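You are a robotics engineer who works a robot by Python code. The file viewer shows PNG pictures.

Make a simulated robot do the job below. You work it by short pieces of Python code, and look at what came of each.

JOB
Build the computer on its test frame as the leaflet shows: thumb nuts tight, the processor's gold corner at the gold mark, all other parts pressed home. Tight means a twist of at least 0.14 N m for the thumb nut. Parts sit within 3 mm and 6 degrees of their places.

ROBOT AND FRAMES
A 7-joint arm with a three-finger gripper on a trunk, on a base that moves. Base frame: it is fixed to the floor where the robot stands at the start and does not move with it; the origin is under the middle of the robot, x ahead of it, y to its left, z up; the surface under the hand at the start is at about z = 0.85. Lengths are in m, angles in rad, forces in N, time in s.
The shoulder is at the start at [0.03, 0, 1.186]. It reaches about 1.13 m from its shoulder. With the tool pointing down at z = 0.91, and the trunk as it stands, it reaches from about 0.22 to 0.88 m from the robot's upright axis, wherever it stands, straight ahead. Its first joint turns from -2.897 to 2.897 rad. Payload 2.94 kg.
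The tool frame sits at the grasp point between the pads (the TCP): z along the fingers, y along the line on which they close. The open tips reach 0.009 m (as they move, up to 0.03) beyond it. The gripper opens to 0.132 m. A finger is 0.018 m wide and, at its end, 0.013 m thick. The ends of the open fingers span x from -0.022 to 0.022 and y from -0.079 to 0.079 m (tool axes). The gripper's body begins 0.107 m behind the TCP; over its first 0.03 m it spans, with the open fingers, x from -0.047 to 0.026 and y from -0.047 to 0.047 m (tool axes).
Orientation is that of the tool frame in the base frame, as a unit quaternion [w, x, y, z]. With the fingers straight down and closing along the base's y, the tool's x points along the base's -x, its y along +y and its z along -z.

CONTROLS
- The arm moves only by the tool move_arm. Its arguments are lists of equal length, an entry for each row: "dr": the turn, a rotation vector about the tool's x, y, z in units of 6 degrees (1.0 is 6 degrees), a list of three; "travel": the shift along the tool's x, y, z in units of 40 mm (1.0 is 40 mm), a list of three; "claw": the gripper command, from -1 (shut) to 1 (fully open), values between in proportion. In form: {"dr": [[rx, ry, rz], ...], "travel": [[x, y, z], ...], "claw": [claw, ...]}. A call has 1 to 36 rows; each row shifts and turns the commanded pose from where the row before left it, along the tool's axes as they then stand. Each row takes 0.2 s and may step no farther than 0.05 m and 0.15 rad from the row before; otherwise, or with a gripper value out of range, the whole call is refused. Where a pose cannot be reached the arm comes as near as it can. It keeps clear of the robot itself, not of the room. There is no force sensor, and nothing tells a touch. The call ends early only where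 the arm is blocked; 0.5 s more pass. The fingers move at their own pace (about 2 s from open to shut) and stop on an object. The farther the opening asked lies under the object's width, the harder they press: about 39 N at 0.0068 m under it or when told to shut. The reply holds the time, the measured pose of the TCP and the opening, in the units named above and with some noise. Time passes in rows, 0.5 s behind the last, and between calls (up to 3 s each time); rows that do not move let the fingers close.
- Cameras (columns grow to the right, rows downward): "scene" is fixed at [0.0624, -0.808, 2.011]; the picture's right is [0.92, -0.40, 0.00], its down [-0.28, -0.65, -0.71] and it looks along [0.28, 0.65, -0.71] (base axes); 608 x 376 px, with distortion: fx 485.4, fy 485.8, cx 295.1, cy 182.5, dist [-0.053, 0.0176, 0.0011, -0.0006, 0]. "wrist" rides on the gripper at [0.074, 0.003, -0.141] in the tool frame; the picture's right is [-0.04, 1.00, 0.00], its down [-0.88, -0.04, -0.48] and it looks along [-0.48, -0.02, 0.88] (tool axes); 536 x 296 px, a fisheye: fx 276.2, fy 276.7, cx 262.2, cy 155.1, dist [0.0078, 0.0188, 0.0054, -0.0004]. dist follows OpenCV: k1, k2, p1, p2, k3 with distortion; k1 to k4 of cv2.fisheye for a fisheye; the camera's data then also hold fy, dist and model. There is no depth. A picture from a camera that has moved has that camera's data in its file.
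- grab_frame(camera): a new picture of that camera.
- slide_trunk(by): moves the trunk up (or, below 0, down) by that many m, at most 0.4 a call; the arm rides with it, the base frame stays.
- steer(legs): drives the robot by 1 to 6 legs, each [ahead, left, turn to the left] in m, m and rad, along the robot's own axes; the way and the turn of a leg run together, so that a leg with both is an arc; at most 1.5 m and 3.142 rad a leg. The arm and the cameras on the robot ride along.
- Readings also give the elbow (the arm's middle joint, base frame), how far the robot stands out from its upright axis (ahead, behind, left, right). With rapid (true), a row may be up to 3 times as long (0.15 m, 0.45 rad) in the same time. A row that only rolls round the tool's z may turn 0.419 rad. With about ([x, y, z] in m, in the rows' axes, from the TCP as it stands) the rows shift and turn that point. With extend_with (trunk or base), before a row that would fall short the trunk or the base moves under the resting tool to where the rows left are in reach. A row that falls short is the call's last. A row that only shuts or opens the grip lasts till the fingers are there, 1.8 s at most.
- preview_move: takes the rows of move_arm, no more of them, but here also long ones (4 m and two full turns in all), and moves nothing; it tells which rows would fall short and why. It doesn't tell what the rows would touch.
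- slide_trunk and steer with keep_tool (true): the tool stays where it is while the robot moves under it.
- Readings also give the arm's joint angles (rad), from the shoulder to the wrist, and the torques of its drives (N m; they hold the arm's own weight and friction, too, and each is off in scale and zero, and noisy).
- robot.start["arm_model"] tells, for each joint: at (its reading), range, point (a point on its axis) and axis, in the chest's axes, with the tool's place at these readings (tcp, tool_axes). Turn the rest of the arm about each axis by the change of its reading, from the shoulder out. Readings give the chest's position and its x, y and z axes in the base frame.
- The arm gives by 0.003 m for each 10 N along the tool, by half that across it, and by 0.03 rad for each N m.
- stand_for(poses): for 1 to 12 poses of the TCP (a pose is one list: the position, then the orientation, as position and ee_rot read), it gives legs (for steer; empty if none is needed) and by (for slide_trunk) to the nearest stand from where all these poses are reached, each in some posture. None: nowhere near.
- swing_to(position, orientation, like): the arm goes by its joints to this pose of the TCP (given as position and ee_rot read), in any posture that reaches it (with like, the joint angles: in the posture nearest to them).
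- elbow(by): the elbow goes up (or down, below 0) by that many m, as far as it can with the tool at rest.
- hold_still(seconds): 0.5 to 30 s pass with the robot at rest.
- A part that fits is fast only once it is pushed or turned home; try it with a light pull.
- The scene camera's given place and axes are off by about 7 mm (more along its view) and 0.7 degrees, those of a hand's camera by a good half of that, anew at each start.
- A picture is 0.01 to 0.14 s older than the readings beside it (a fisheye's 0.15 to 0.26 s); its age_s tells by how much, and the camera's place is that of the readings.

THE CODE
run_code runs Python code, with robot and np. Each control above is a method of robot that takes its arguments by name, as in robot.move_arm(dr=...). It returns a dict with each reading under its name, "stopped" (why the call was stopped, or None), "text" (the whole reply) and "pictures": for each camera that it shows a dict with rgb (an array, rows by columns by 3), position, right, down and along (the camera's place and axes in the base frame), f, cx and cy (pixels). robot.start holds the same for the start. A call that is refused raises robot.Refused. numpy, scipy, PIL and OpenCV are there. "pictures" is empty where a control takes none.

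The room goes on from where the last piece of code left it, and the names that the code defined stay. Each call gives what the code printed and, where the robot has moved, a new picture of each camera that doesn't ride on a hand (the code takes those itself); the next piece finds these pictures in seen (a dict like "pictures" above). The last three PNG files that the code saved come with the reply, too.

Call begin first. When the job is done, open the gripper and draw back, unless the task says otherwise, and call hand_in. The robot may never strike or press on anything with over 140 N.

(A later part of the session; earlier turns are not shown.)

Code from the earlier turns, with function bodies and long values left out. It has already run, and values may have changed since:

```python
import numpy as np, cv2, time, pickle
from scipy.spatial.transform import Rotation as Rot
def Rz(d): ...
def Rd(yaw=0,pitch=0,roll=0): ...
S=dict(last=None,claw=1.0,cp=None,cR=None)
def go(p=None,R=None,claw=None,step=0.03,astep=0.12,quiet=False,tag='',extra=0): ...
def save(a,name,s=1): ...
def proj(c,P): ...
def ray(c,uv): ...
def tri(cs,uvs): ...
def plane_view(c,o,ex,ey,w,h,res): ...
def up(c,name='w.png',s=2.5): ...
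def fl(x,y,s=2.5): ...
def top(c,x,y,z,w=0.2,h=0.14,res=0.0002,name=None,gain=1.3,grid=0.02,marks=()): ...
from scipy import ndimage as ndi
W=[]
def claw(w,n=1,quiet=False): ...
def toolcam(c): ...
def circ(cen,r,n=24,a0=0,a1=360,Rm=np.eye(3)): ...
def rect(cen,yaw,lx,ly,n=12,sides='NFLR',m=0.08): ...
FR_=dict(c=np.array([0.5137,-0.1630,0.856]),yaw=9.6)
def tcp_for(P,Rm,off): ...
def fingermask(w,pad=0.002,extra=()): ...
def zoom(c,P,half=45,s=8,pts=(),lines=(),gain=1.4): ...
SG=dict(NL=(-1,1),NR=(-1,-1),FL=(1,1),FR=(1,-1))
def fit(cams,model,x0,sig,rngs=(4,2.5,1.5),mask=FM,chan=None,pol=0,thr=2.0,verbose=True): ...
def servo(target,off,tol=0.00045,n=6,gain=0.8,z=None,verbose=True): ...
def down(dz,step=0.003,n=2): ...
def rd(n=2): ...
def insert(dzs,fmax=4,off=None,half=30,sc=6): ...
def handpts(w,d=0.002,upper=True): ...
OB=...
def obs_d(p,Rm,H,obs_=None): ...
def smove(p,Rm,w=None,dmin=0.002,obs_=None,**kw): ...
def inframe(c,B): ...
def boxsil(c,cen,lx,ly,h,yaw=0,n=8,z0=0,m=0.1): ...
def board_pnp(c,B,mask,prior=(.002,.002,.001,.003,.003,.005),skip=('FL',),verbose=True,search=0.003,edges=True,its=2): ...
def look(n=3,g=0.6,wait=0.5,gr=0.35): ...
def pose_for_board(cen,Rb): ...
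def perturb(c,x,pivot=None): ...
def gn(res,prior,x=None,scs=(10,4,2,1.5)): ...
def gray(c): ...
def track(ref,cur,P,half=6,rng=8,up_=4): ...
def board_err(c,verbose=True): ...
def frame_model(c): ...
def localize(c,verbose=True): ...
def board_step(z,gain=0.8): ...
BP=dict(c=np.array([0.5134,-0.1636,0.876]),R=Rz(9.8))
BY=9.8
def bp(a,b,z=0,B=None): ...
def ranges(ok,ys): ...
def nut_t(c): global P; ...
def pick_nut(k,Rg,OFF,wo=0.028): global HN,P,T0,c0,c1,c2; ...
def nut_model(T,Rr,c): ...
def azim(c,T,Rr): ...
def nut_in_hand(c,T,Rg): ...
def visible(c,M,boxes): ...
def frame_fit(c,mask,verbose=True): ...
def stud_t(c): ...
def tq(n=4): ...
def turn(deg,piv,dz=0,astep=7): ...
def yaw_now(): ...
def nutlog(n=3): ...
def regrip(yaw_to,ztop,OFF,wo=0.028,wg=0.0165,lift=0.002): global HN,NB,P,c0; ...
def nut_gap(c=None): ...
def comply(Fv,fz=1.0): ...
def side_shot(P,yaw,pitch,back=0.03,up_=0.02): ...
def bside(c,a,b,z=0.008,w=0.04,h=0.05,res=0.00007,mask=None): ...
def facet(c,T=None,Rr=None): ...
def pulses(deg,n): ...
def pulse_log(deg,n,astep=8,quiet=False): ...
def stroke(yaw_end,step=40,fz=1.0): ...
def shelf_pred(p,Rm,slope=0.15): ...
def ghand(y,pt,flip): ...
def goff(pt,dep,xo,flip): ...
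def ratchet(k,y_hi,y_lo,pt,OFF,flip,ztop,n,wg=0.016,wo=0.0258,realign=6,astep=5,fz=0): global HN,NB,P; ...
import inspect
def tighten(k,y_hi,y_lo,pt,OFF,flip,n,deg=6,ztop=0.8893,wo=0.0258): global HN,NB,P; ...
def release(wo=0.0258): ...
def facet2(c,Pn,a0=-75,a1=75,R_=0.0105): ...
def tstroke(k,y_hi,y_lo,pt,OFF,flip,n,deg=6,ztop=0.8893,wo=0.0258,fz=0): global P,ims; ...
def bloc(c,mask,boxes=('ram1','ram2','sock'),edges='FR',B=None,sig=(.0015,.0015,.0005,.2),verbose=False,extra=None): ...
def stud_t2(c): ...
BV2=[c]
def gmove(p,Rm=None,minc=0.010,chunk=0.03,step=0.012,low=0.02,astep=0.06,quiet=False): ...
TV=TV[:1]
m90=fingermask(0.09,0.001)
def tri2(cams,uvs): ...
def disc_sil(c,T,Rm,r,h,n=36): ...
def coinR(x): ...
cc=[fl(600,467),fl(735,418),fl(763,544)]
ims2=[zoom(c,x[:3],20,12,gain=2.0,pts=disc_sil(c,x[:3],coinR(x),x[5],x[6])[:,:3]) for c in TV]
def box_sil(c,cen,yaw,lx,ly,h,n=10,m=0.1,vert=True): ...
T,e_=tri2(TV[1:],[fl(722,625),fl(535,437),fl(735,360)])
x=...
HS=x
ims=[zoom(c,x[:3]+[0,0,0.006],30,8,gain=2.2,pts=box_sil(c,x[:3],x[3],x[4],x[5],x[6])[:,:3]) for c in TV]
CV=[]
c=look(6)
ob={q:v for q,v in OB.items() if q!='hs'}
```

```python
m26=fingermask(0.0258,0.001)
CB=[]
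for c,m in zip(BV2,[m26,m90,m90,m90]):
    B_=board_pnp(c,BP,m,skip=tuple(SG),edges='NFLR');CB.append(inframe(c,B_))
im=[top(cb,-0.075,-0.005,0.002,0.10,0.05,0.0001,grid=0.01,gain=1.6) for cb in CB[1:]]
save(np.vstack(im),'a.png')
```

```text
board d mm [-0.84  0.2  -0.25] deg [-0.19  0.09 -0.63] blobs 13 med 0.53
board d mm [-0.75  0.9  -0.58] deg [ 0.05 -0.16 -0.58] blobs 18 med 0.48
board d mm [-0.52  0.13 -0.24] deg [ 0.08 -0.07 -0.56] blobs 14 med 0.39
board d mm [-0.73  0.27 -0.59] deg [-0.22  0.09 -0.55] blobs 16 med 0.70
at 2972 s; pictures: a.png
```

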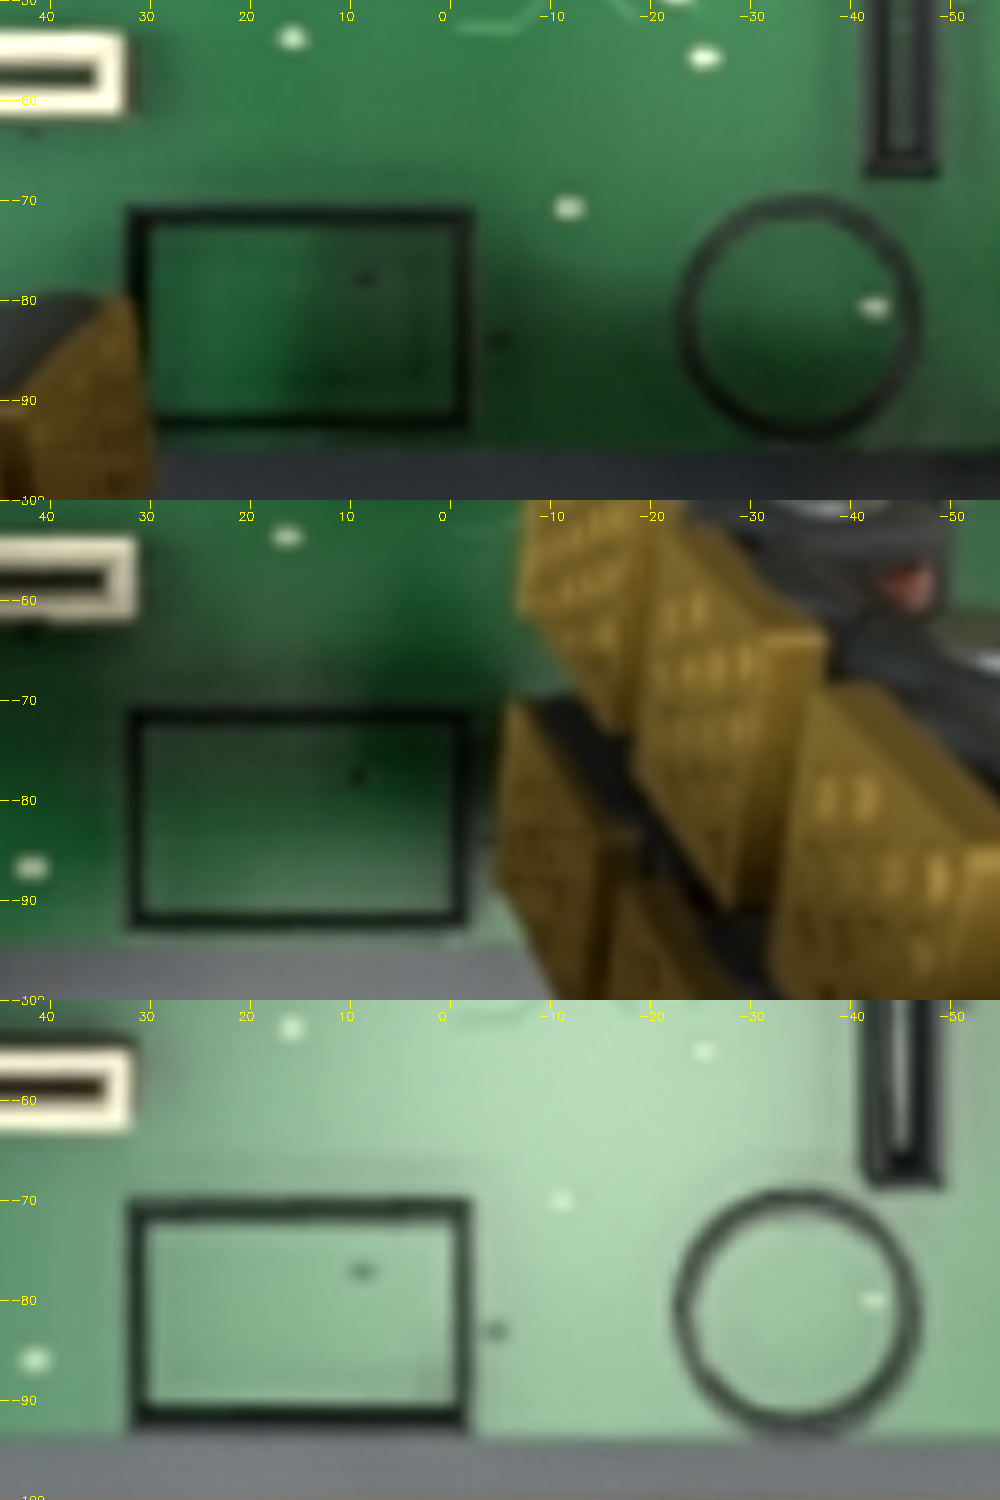

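```python
print(BP,BY,FR_)
Bs=[board_pnp(c,BP,m,skip=tuple(SG),edges='NFLR',verbose=False) for c,m in zip(BV2,[m26,m90,m90,m90])]
BP0=BP;cen=np.mean([b_['c'] for b_ in Bs],0);BY=float(np.mean([np.degrees(np.arctan2(b_['R'][1,0],b_['R'][0,0])) for b_ in Bs]));print(cen,BY)
BP=dict(c=np.array([cen[0],cen[1],0.8757]),R=Rz(BY))
frame_fit(BV2[3],m90);frame_fit(BV2[0],m26)
HSP=np.array([-0.0817,0.0150]);COP=np.array([-0.0817,-0.0349])
Rg=Rd(HS[3]+90,0)
gmove([0.39,0.24,0.985],Rd(20,15),chunk=0.15,step=0.03,astep=0.12)
gmove([*HS[:2],0.975],Rg,chunk=0.15,step=0.03,astep=0.12);claw(0.038,quiet=True)
look();smove([*HS[:2],0.912],Rg,obs_=OB,chunk=0.1);c=look(6)
m38=fingermask(0.038,0.001)
save(zoom(c,[*HS[:2],0.862],45,8,gain=2.2,pts=box_sil(c,HS[:3],HS[3],0.030,0.018,0.0155)[:,:3]),'a.png')
```

```text
{'c': array([ 0.5134, -0.1636,  0.876 ]), 'R': array([[ 0.9854, -0.1702,  0.    ],
       [ 0.1702,  0.9854,  0.    ],
       [ 0.    ,  0.    ,  1.    ]])} 9.8 {'c': array([ 0.5131, -0.163 ,  0.857 ]), 'yaw': 9.6}
[ 0.5126 -0.1634  0.8756] 9.220758040837204
fit [0.5132, -0.163, 9.2518] n 120 med 0.14
fit [0.5131, -0.1629, 9.169] n 76 med 0.10
gmove min clear 0.147   q [-0.48, -0.431, 0.962, 1.304, -0.038, 1.045, 0.148] elbow [-0.0403, 0.027, 1.312] chest z 0.9401 shelf clear 0.147
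gmove min clear 0.041   q [-0.38, -0.124, 0.824, 1.107, 0.0, 1.335, -1.559] elbow [0.0495, 0.0554, 1.3074] chest z 0.9354 shelf clear 0.041
fingers 7.4 mm from gpu; gmove min clear 0.046   q [-0.384, -0.126, 0.892, 1.161, 0.002, 1.216, -1.555] elbow [0.0537, 0.059, 1.288] chest z 0.9322 shelf clear 0.046
at 2984 s; pictures: scene, a.png
```

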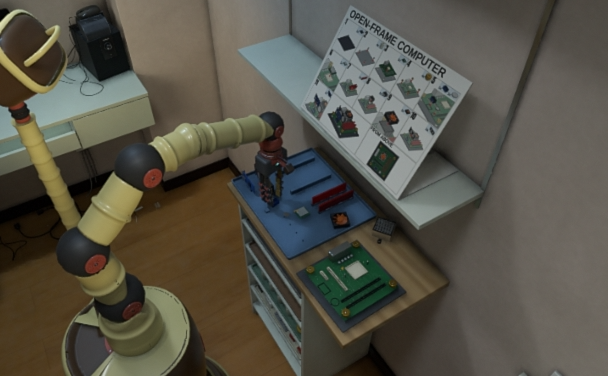

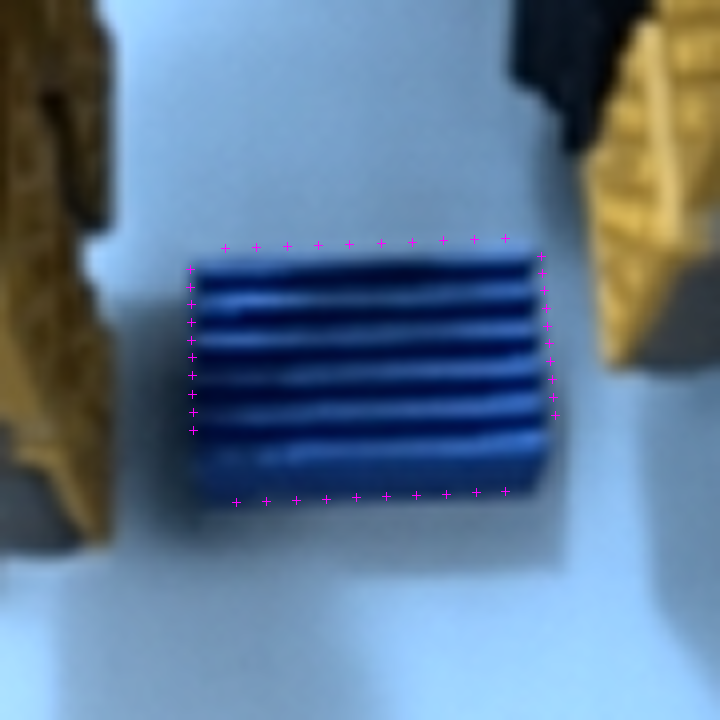

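```python
FR_['yaw']=9.2
BLUE=[-1,-1,0.0]
def hs_model(x,c,dims=(0.0297,0.0174,0.0155)): return box_sil(c,np.array([x[0],x[1],0.8535]),x[2],*dims)
x=fit(TV+[c]+CV[:2],lambda x,c:box_sil(c,x[:3],x[3],x[4],x[5],x[6]),[*HS[:4],0.030,0.018,0.0155],[.001,.001,.0005,1,.001,.001,.001],mask=None,rngs=(1.5,1.2),chan=[1,1,0])
def hs_t(c):
    global HP
    HP=fit([c],hs_model,HP,[.001,.001,1.5],mask=m38,rngs=(2,1.5),chan=[1,1,0],verbose=False);return np.array([*HP[:2],0.8535])
HP=np.array([*HS[:2],HS[3]])
OFF=np.array([-0.001,0.0005,0.029+0.0075])
c,ok=servo(hs_t,OFF,tol=0.0006,z=0.8535+0.015,n=3);print(HP)
go(S['cp']+[0,0,-0.011],Rd(HP[2]+90,0),step=0.004,quiet=True)
c0,ok=servo(hs_t,OFF,tol=0.0005,z=0.8535,n=4);print(HP,c0['F'])
save(zoom(c0,[*HS[:2],0.862],45,8,gain=2.2,pts=hs_model(HP,c0)[:,:3]),'a.png')
```

```text
fit [0.4321, 0.2098, 0.8544, 21.1349, 0.0295, 0.0181, 0.013] n 214 med 0.25
  servo d [ 2.29 -2.1  -3.48]
  servo d [ 0.48 -1.   -4.01]
  servo d [-0.39  0.39 -1.38]
[ 0.4324  0.2095 21.6869]
  servo d [-1.12 -0.05 -4.08]
  servo d [ 0.28 -0.39 -0.53]
[ 0.4324  0.21   21.6319] [-0.6694 -0.0501  0.0641]
at 2990 s; pictures: scene, a.png
```

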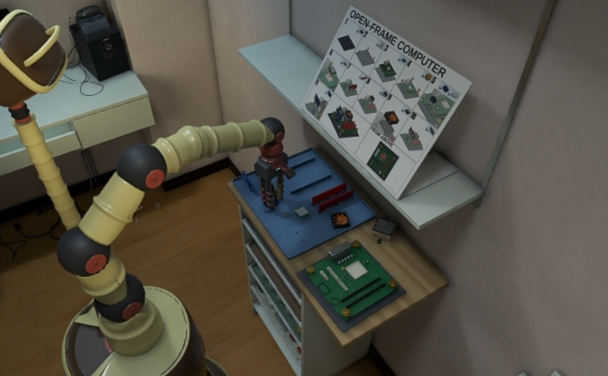

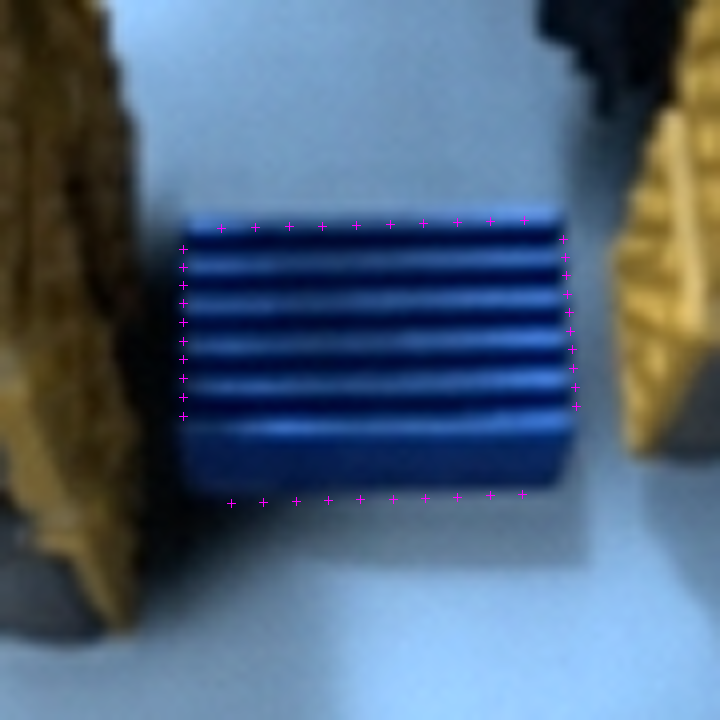

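```python
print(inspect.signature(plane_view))
def samp(c,Q,ch=None):
    u=proj(c,Q.reshape(-1,3));im=c['rgb'].astype(np.float32)
    v=np.stack([ndi.map_coordinates(im[...,k_],[u[:,1],u[:,0]],order=3,mode='nearest') for k_ in range(3)],-1).reshape(*Q.shape[:-1],3)
    return v if ch is None else v@np.array(ch,float)
def finprof(c,T,Rm,half=0.011):
    s=np.arange(-0.014,0.01401,0.00005);t=np.linspace(-half,half,23)
    Q=T+s[:,None,None]*Rm[:,1]+t[None,:,None]*Rm[:,0];return s,samp(c,Q,[0,0.5,0.5]).mean(1)
import scipy.signal as sgn
for z in (0.867,0.869):
  for cc_,nm in zip([TV[1],TV[2],TV[3],CV[0],CV[1],c0],'T1 T2 T3 C0 C1 c0'.split()):
    s,pf=finprof(cc_,np.array([0.4322,0.2098,z]),Rz(21.4));pk=sgn.find_peaks(pf,prominence=3)[0];print(z,nm,(s[pk]*1e3).round(2),'cam off',((cc_['position']-[0.4322,0.2098,z])@Rz(21.4)).round(3))
```

```text
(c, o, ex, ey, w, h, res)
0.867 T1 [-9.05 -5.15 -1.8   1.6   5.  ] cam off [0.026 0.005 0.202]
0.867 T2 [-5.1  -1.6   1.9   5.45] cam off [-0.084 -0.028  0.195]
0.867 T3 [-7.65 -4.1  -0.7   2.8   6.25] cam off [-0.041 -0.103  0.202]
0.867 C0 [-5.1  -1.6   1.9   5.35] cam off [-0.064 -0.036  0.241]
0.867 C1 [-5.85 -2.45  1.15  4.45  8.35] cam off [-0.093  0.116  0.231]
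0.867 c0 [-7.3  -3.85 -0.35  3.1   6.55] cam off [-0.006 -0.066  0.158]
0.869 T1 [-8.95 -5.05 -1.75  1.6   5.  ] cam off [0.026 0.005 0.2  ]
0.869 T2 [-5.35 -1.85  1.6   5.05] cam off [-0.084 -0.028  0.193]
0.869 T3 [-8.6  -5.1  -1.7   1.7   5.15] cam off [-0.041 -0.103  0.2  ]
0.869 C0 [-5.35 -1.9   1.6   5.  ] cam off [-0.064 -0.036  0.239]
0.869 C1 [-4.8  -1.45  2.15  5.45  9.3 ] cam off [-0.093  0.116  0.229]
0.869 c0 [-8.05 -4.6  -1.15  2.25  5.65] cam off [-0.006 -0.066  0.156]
at 2990 s; pictures: none, as the robot has not moved
```

```python
c0=look(4);ztop_t=c0['tp'][2]-0.8688;print(ztop_t)
claw(0.0235);c1=look(6)
go(S['cp']+[0,0,0.012],step=0.004,quiet=True);c2=look(6);print(c2['F'],c2['r']['opening'])
def hs_in_hand(c,zt):
    tc=toolcam(c);Rm=np.array([[0,1,0],[1,0,0],[0,0,-1.]])  # long axis = tool y, across = tool x
    out=[]
    for yy in(-0.008,0.008):
        s,pf=finprof(tc,np.array([-0.0015,yy,zt]),Rm,0.004);pk=sgn.find_peaks(pf,prominence=2)[0];pk=s[pk];pk=pk[np.abs(pk)<0.0066];out.append(pk.mean()-0.0015)
    s=np.arange(-0.019,0.019,0.00005);Q=np.array([np.mean(out),0,zt])+s[:,None,None]*[0,1,0]+np.linspace(-.007,.007,41)[None,:,None]*[1,0,0]
    pf=samp(tc,Q,[-1,-0.3,1]).mean(1);g=np.gradient(ndi.gaussian_filter1d(pf,4));y0,y1=s[np.argmax(g)],s[np.argmin(g)]
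    print('x',np.round(out,4),'n',len(pk),'ends',round(y0,4),round(y1,4),'len %.4f'%(y1-y0))
    return np.array([np.mean(out),(y0+y1)/2,zt]),np.degrees((out[1]-out[0])/0.016)
ims=[]
for c in(c0,c1,c2):
    T,an=hs_in_hand(c,ztop_t);print(T,an)
    pts=np.vstack([rect(T,0,0.018,0.030,6)[:,:3],rect(T+[0,0,0.015],0,0.018,0.030,6,'F')[:,:3]]);ims.append(zoom(toolcam(c),T,40,7,gain=2.2,pts=pts))
save(np.hstack(ims),'a.png')
```

```text
0.021622330023997938
claw 0.0235 t=2992 p [0.4324 0.2103 0.8898] open 0.0298  err mm [-0.6  0.4 -0.6] deg [-0.2   0.02  0.08] 
[-0.0041  0.0911  0.0419] 0.0298
x [-0.001  -0.0011] n 4 ends -0.018 0.0154 len 0.0334
[-0.001  -0.0013  0.0216] -0.26857396646757487
x [-0.0019 -0.0017] n 4 ends -0.0146 0.0153 len 0.0300
[-0.0018  0.0003  0.0216] 0.49238560519054825
x [-0.0019 -0.0017] n 4 ends -0.0146 0.0153 len 0.0300
[-0.0018  0.0003  0.0216] 0.4476232774459529
at 2994 s; pictures: scene, a.png
```

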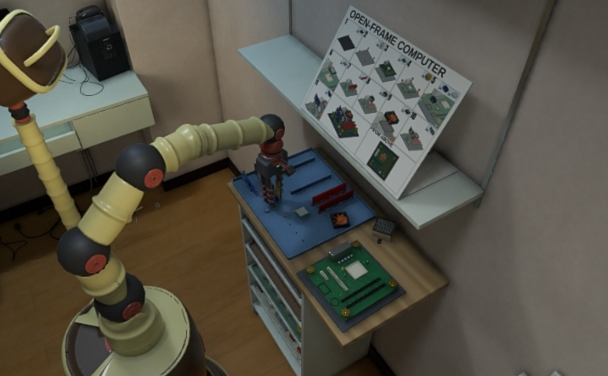

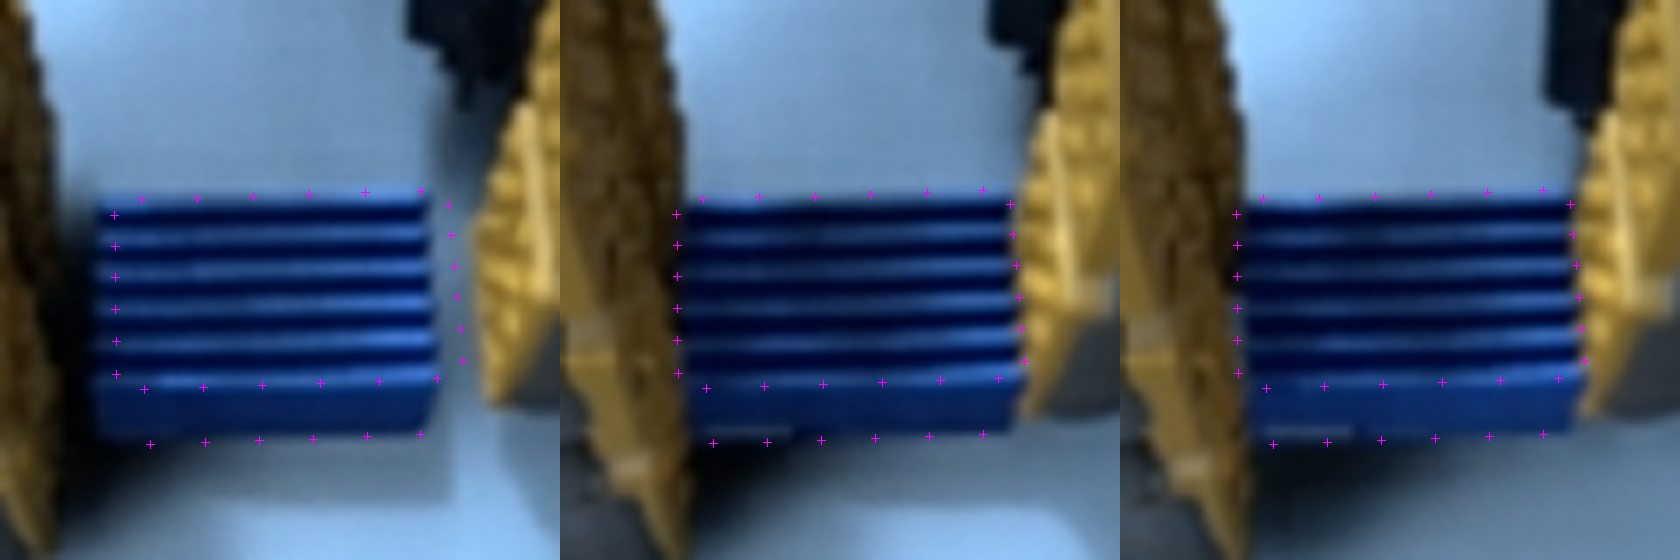

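```python
HH=np.array([-0.0018,0.0003,0.0363]);del OB['hs']
def heldmask(w,boxes,pad=0.001):
    m=fingermask(w,pad);tc=toolcam(W[-1])
    for pts in boxes:
        uv=proj(tc,np.array(pts));cv2.fillConvexPoly(m,cv2.convexHull(uv.astype(np.int32)),1)
    return cv2.dilate(m,np.ones((3,3),np.uint8))
def corners(cen,half,Rm=np.eye(3)): return [np.array(cen)+Rm@(np.array(half)*[i,j,k_]) for i in(-1,1) for j in(-1,1) for k_ in(-1,1)]
MH=heldmask(0.0298,[corners(HH-[0,0,0.0075],[0.0095,0.0155,0.008])])
gmove(S['cp']+[-0.005,-0.01,0.05],chunk=0.1,step=0.02)
Rm=Rd(BY-0.45,0);T=bp(*HSP)
gmove([0.42,0.03,0.97],Rd(55,0),chunk=0.15,step=0.03,astep=0.12)
gmove(tcp_for(T+[0,0,0.05],Rm,HH),Rm,chunk=0.15,step=0.03,astep=0.12);look()
gmove(tcp_for(T+[0,0,0.012],Rm,HH),Rm)
def btarget(ab,mask,skip=tuple(SG),verbose=True):
    def f(c):
        B_=board_pnp(c,BP,mask,skip=skip,edges='NFLR',verbose=False);S['B']=B_;T=bp(*ab,0,B_)
        yb=np.degrees(np.arctan2(B_['R'][1,0],B_['R'][0,0]));yh=np.degrees(np.arctan2(-c['tR'][0,1],c['tR'][1,1]))
        if verbose: print('   z %.4f yaw hand-board %.2f'%(T[2],yh-yb),end='')
        return T
    return f
c,ok=servo(btarget(HSP,MH),HH,tol=0.0004,z=0.8757+0.006,n=5)
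c=look(6);btarget(HSP,MH)(c);cb=inframe(c,S['B'])
save(zoom(cb,np.array([*HSP,0.005]),45,9,gain=2.2,pts=rect([*HSP,0.002],0,0.0207,0.0325,8)[:,:3]),'a.png')
```

```text
gmove min clear 0.049   q [-0.368, -0.15, 0.852, 1.173, 0.0, 1.264, -1.588] elbow [0.0456, 0.0529, 1.3078] chest z 0.9404 shelf clear 0.049
gmove min clear 0.065   q [-0.058, -0.271, 0.846, 1.293, -0.002, 1.267, -0.901] elbow [0.0064, 0.0055, 1.325] chest z 0.941 shelf clear 0.079
gmove min clear 0.086   q [0.307, -0.164, 0.801, 1.227, 0.002, 1.272, -0.456] elbow [0.036, -0.0393, 1.3107] chest z 0.9356 shelf clear 0.092
gmove min clear 0.092   q [0.307, -0.159, 0.84, 1.26, 0.002, 1.199, -0.456] elbow [0.0406, -0.0426, 1.3056] chest z 0.9358 shelf clear 0.092
   z 0.8757 yaw hand-board -0.68  servo d [ 1.08 -0.18 -6.32]
   z 0.8757 yaw hand-board -0.64  servo d [-0.3   0.06 -0.99]
   z 0.8756 yaw hand-board -0.64
at 3007 s; pictures: scene, a.png
```

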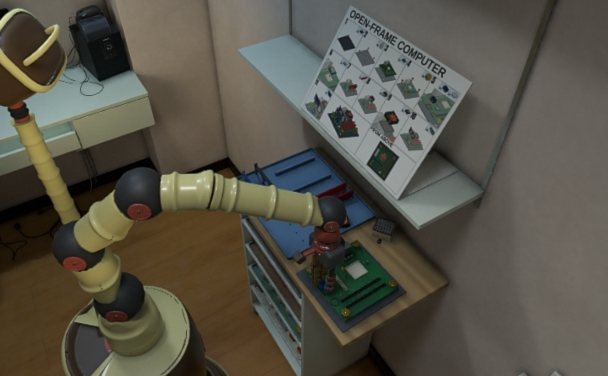

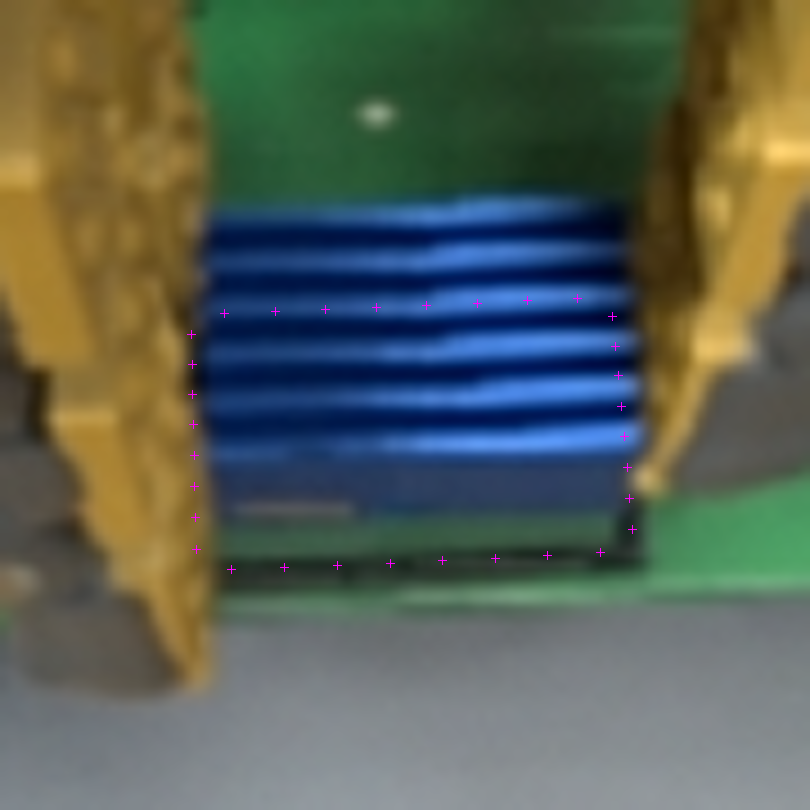

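```python
c,ok=servo(btarget(HSP,MH),HH,tol=0.0003,z=0.8757+0.004,n=4)
ims=[];insert([0.001]*6,fmax=3.5,off=HH,half=36,sc=6)
def sheet(ims,n=4,name='a.png'):
    L=list(ims)+[0*ims[0]]*((-len(ims))%n);save(np.vstack([np.hstack(L[i:i+n]) for i in range(0,len(L),n)]),name)
sheet(ims,3)
```

```text
   z 0.8757 yaw hand-board -0.64  servo d [-0.37  0.07 -2.88]
   z 0.8754 yaw hand-board -0.70  servo d [-0.09  0.37 -0.37]
   z 0.8755 yaw hand-board -0.65  servo d [-0.22  0.11  0.24]
  err [1.  0.7 0.9] F [-0.3  0.1  0.4] t7 0.05 open 0.0298 z 0.8793
  err [0.6 0.2 0.7] F [0.  0.1 0.1] t7 -0.07 open 0.0298 z 0.8782
  err [0.4 0.5 1.6] F [ 0.3  0.  -0.1] t7 0.0 open 0.0298 z 0.878
  err [0.3 0.6 0.6] F [ 1.8  0.3 -0.8] t7 0.01 open 0.0298 z 0.876
  err [0.4 0.8 1. ] F [0.2 0.1 0.5] t7 -0.02 open 0.0298 z 0.8755
  err [0.4 0.4 1.1] F [ 0.2 -0.2  1.8] t7 0.04 open 0.0298 z 0.8746
at 3015 s; pictures: scene, a.png
```

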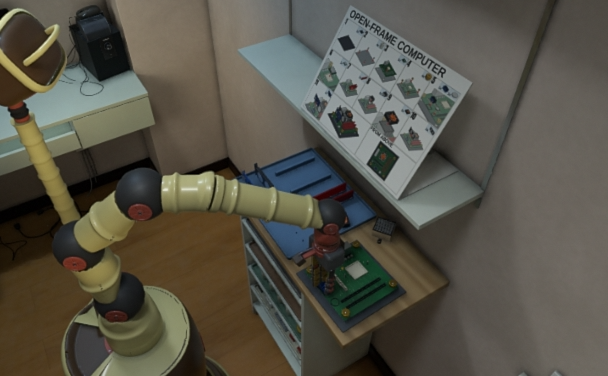

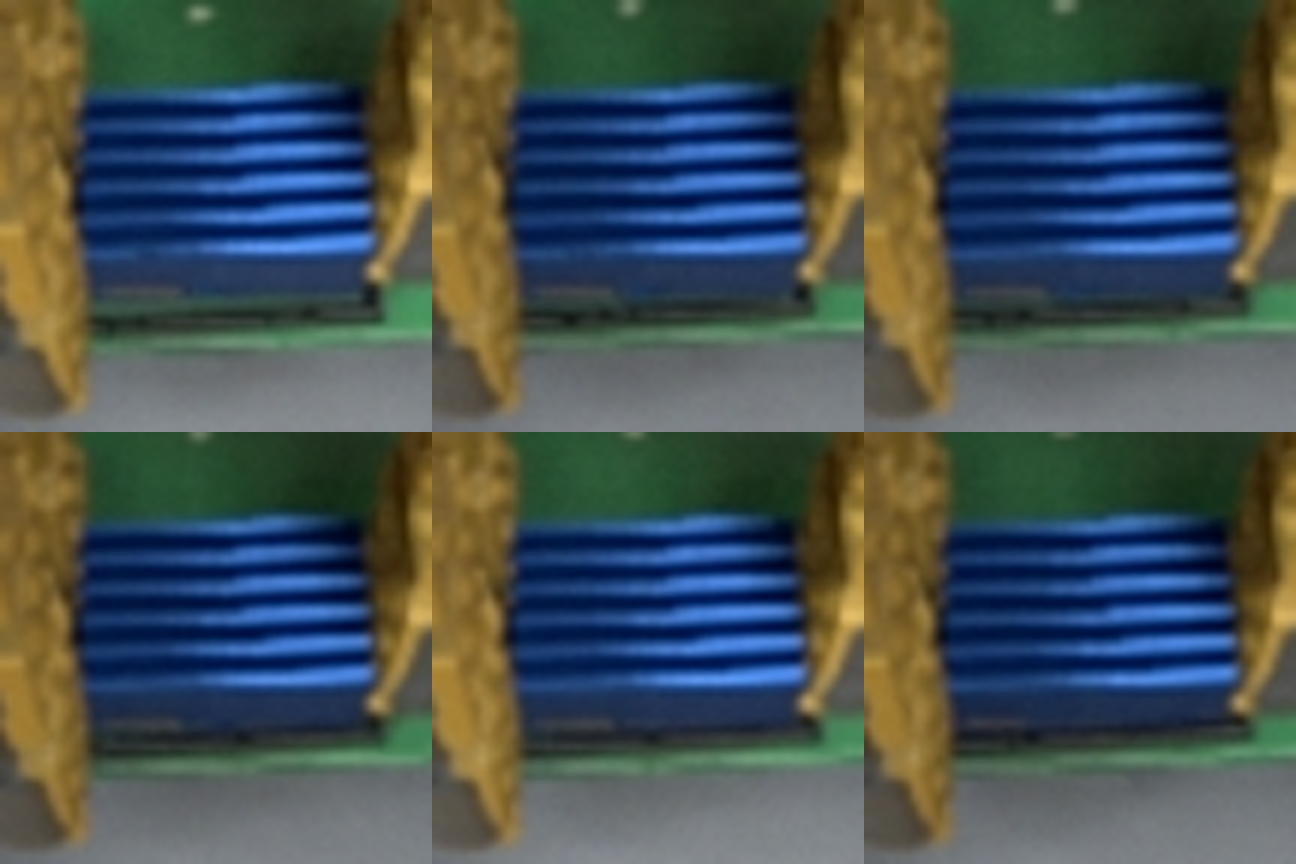

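```python
def press(fmax,off,dz=0.001,nmax=12,half=36,sc=6):
    "go down till the force is fmax; returns how far the command went"
    tot_=0
    for i in range(nmax):
        c=down(dz);tot_+=dz;ims.append(zoom(toolcam(c),off,half,sc,gain=2));print('z',round((c['tp']+c['tR']@off)[2],4))
        if c['F'][2]>fmax: break
    return tot_
def pull(off,n=3,dz=0.001,fmax=4,half=36,sc=6):
    tot_=0
    for i in range(n):
        c=down(-dz);tot_+=dz;ims.append(zoom(toolcam(c),off,half,sc,gain=2));print('z',round((c['tp']+c['tR']@off)[2],4))
        if c['F'][2]<-fmax: break
    return tot_
claw(0.0,quiet=True);ims=[]
d=press(15,HH);down(-d);print('unloaded')
pull(HH,5);sheet(ims)
```

```text
err [0.4 0.4 2. ] F [-1.4 -0.5  4.8] t7 -0.03 open 0.0298 z 0.8745
  err [0.4 0.4 3. ] F [-2.1 -0.3  7.2] t7 0.02 open 0.0298 z 0.8745
  err [1.1 0.6 4.3] F [-2.6 -0.   8.7] t7 0.0 open 0.0298 z 0.8748
  err [1.1 0.6 5.3] F [-3.7  0.2 11.2] t7 0.05 open 0.0298 z 0.8748
  err [1.1 0.6 6.3] F [-4.9  0.3 13.8] t7 -0.03 open 0.0298 z 0.8747
  err [0.8 0.4 6.7] F [-5.8  0.5 15.8] t7 0.06 open 0.0298 z 0.8742
  err [0.7 0.1 0.6] F [1.1 1.  2.1] t7 -0.04 open 0.0298 unloaded
  err [ 0.7 -0.  -0.3] F [ 1.9  1.3 -0.9] t7 0.05 open 0.0298 z 0.8742
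  err [-0.2 -0.4 -0.3] F [ 2.1  1.2 -1.5] t7 0.02 open 0.0298 z 0.8751
  err [-0.4  0.8  0.3] F [ 0.7 -0.2  0.3] t7 -0.04 open 0.0298 z 0.8768
  err [-0.   0.4 -0.1] F [-0.6 -0.3  0.3] t7 -0.02 open 0.0298 z 0.8773
  err [-0.2  0.9 -0.7] F [ 0.5 -0.  -0.5] t7 -0.01 open 0.0298 z 0.8777
at 3028 s; pictures: scene, a.png
```

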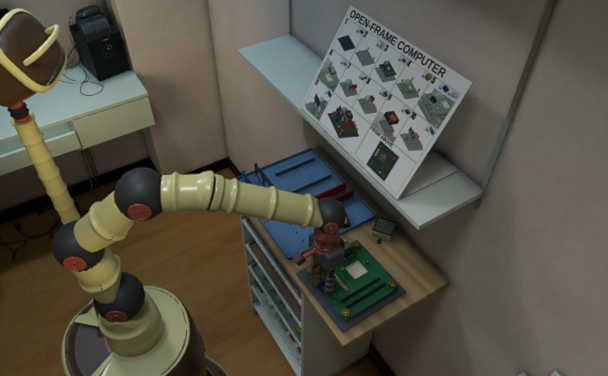

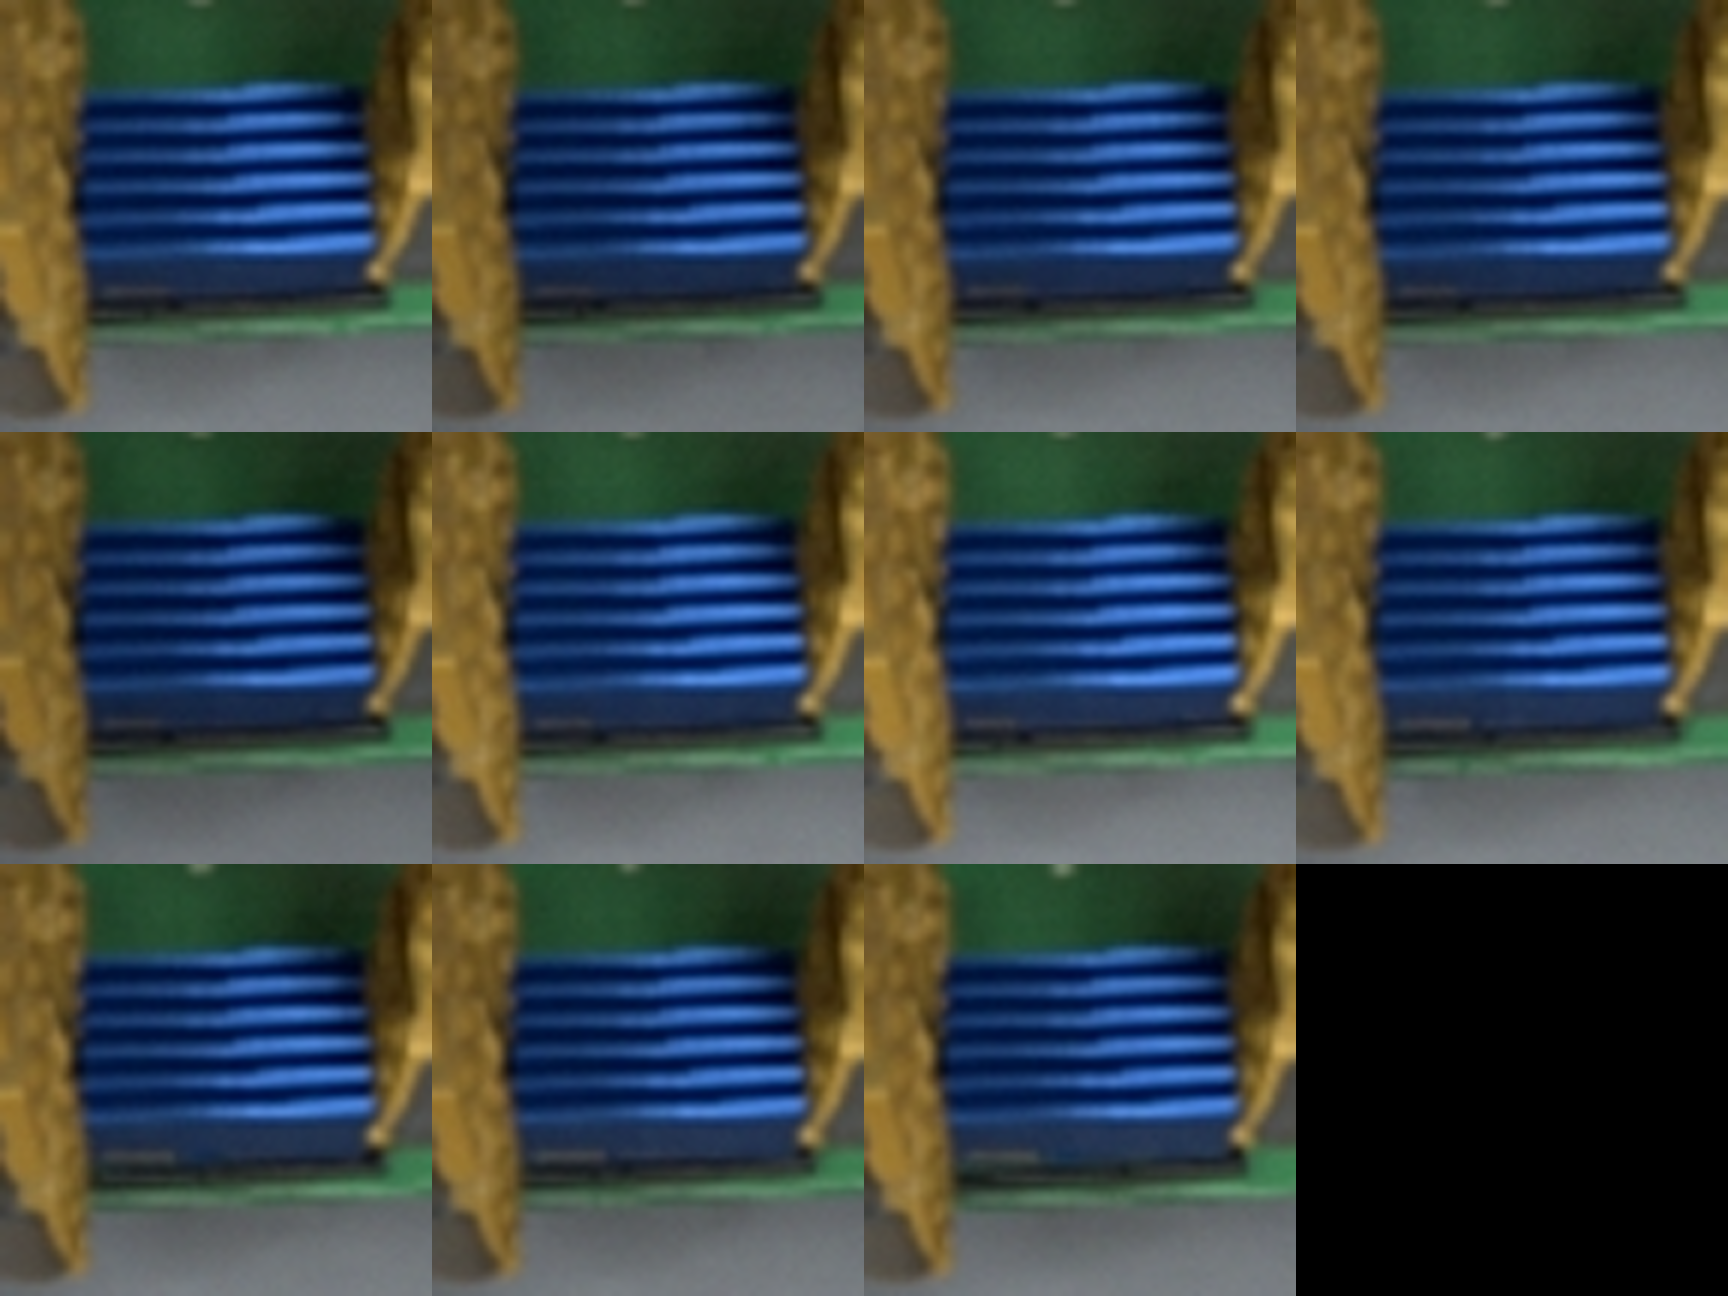

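```python
ims=[];insert([0.001]*5,fmax=2.0,off=HH,half=36,sc=6);ims=[]
d=press(29,HH,dz=0.002);down(-d);print('unloaded')
pull(HH,4);sheet(ims)
```

```text
err [-0.1  0.5  0.6] F [0.1 0.1 0. ] t7 -0.05 open 0.0298 z 0.8781
  err [-1.1  0.5  0.2] F [-0.1  0.3 -0.2] t7 0.0 open 0.0298 z 0.8766
  err [-1.2  0.1  1. ] F [1.1 0.1 1.1] t7 -0.01 open 0.0298 z 0.8765
  err [0.8 0.3 2.4] F [2.  0.4 2.9] t7 0.02 open 0.0298 z 0.8769
contact
  err [0.1 0.1 2.2] F [ 2.7 -1.2  3.6] t7 0.03 open 0.0298 z 0.8747
  err [0.8 0.1 4. ] F [-1.9 -0.2  8.8] t7 -0.04 open 0.0298 z 0.8745
  err [ 0.6 -0.2  6.2] F [-4.2  0.4 13.4] t7 0.04 open 0.0298 z 0.8747
  err [ 0.6 -0.3  8.1] F [-6.1  0.7 18.5] t7 0.09 open 0.0298 z 0.8746
  err [ 0.2 -0.2  9.5] F [-7.9  0.9 23. ] t7 0.03 open 0.0298 z 0.874
  err [ 0.2 -0.2 11.4] F [-8.5  0.9 26.6] t7 0.05 open 0.0298 z 0.8739
  err [-0.2 -0.1 13.5] F [-9.2  1.2 30.8] t7 0.07 open 0.0298 z 0.874
  err [0.6 0.1 0.8] F [1.5 0.9 0.1] t7 -0.01 open 0.0298 unloaded
  err [ 0.1  0.7 -0.4] F [1.1 0.9 0.6] t7 0.03 open 0.0298 z 0.8751
  err [0.3 0.4 0.2] F [ 0.5 -0.1 -0.4] t7 -0.04 open 0.0298 z 0.8767
  err [0.  0.  0.4] F [ 0.2 -0.4 -0.2] t7 -0.03 open 0.0298 z 0.8779
  err [-0.1  0.5 -0.2] F [-0.2 -0.1  0.2] t7 0.01 open 0.0298 z 0.8783
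at 3044 s; pictures: scene, a.png
```

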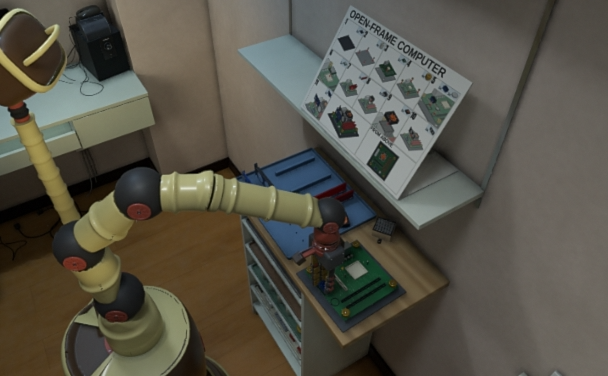

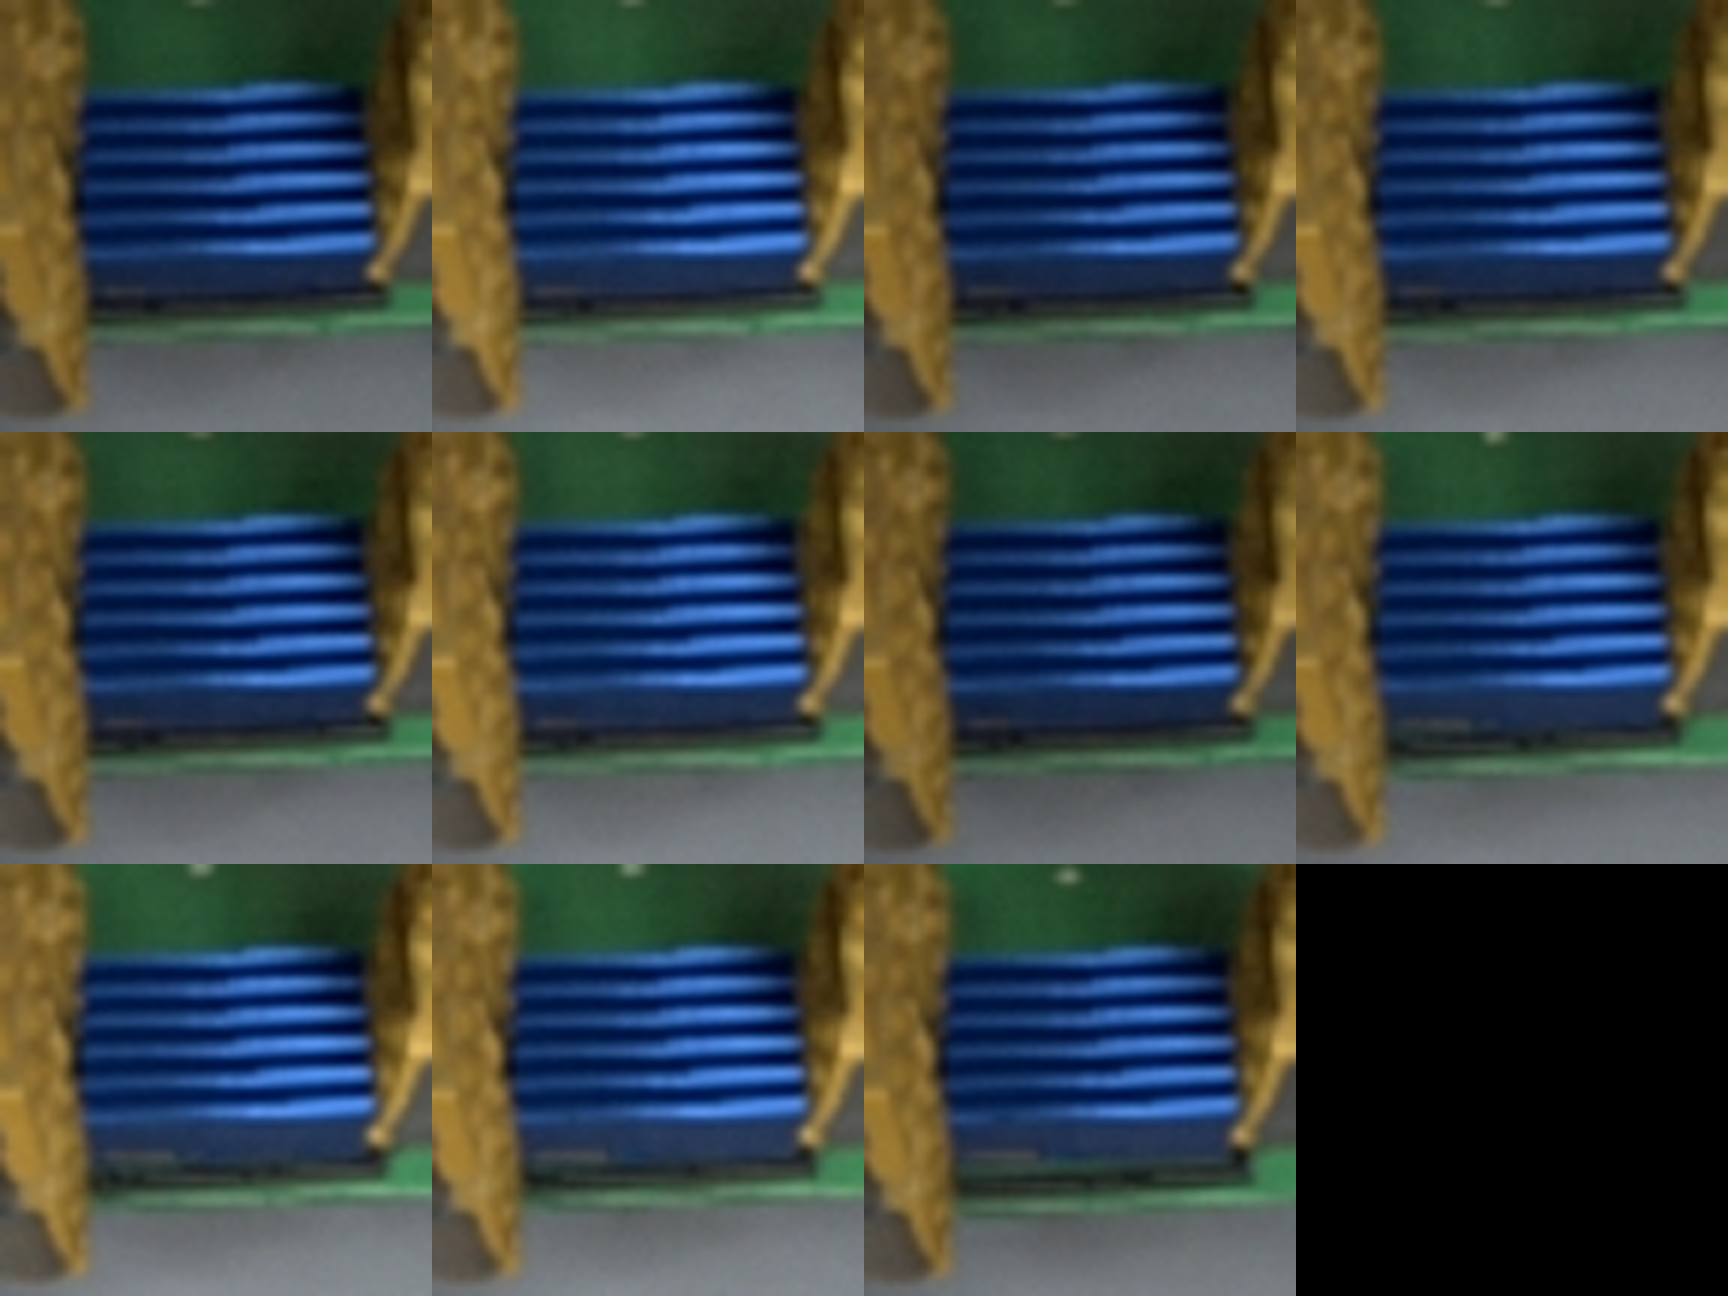

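```python
c,ok=servo(btarget(HSP,MH),HH,tol=0.0003,z=0.8757+0.003,n=4)
ims=[];insert([0.001]*7,fmax=2.5,off=HH,half=36,sc=6);ims=[]
d=press(10,HH,dz=0.002);down(-d);print('unloaded')
claw(0.036,quiet=True);c=look(6,wait=2.0);ims=[zoom(toolcam(c),HH,36,6,gain=2)];print(c['F'],hs_in_hand(c,c['tp'][2]-0.8893))
claw(0.0235,quiet=True);rd();print()
d=pull(HH,3);sheet(ims)
```

```text
z 0.8750 yaw hand-board -0.66  servo d [ 0.06 -0.7   0.36]
   z 0.8752 yaw hand-board -0.61  servo d [ 0.51 -0.06 -0.38]
   z 0.8756 yaw hand-board -0.64  servo d [-0.6   0.02  0.  ]
   z 0.8756 yaw hand-board -0.67  servo d [-0.61 -0.01  0.03]
  err [-0.9  0.5 -0.9] F [-0.1  0.1 -0.4] t7 0.01 open 0.0298 z 0.8768
  err [-0.9  0.6 -0.5] F [ 0.7 -0.2  0.5] t7 -0.03 open 0.0298 z 0.8762
  err [-1.3  0.5  0.3] F [1.8 0.3 2.8] t7 0.01 open 0.0298 z 0.876
contact
  err [-0.8  0.2  0.2] F [1.2 0.7 2. ] t7 0.0 open 0.0298 z 0.8739
  err [-1.5  0.7  2.5] F [2.7 0.4 5.9] t7 0.03 open 0.0298 z 0.8742
  err [-0.7  0.2  3.7] F [-1.5  1.8 10.8] t7 0.03 open 0.0298 z 0.8734
  err [-0.9  0.3 -1.7] F [ 5.2  0.1 -2.1] t7 0.06 open 0.0298 unloaded
x [-0.0015 -0.0028] n 4 ends -0.0151 0.0158 len 0.0310
[-0.5175  0.0082 -0.0927] (array([-0.0022,  0.0003,  0.023 ]), np.float64(-4.53591587811899))
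  err [0.8 0.5 0.6] F [1.4 1.  1.4] t7 -0.06 open 0.0297 
  err [ 0.8  0.4 -0.4] F [ 1.9  1.5 -0.8] t7 0.05 open 0.0297 z 0.8766
  err [ 0.8  0.4 -1.4] F [ 3.   1.2 -3.7] t7 -0.01 open 0.0297 z 0.8766
  err [ 0.8  0.4 -2.4] F [ 3.2  0.8 -5.5] t7 -0.07 open 0.0297 z 0.8766
at 3061 s; pictures: scene, a.png
```

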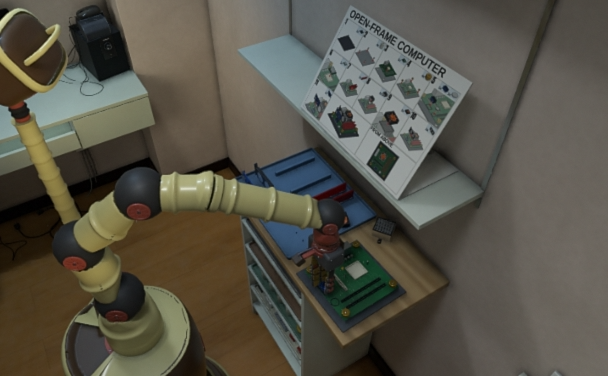

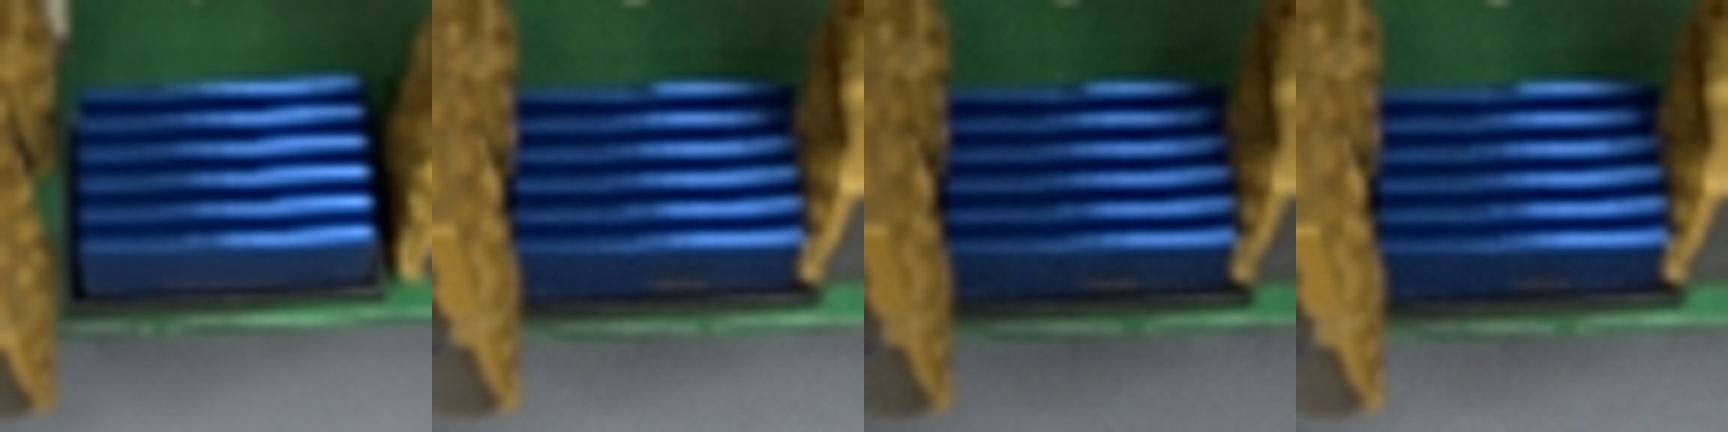

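```python
ims=[]
for dx in (0.0007,0.0007,-0.0007):
    go(S['cp']+[dx,0,0],quiet=True);c=rd();print('z',round((c['tp']+c['tR']@HH)[2],4));ims.append(zoom(toolcam(c),HH,36,6,gain=2))
c=down(-0.0007);print('z',round((c['tp']+c['tR']@HH)[2],4));ims.append(zoom(toolcam(c),HH,36,6,gain=2))
down(0.0037);print();sheet(ims)
```

```text
err [ 0.5  1.5 -3.2] F [-2.7  1.  -5.7] t7 -0.01 open 0.0297 z 0.8758
  err [-0.7  0.7 -2.9] F [-6.6  1.8 -5.5] t7 0.03 open 0.0297 z 0.8761
  err [ 0.   0.7 -2.9] F [-4.2  0.9 -5.8] t7 -0.03 open 0.0297 z 0.8761
  err [0.9 0.7 0.1] F [-0.6  0.3  0.3] t7 0.02 open 0.0297 z 0.8799
  err [ 0.1 -0.3  0.6] F [-1.6  1.5  2.1] t7 0.03 open 0.0297
at 3066 s; pictures: scene, a.png
```

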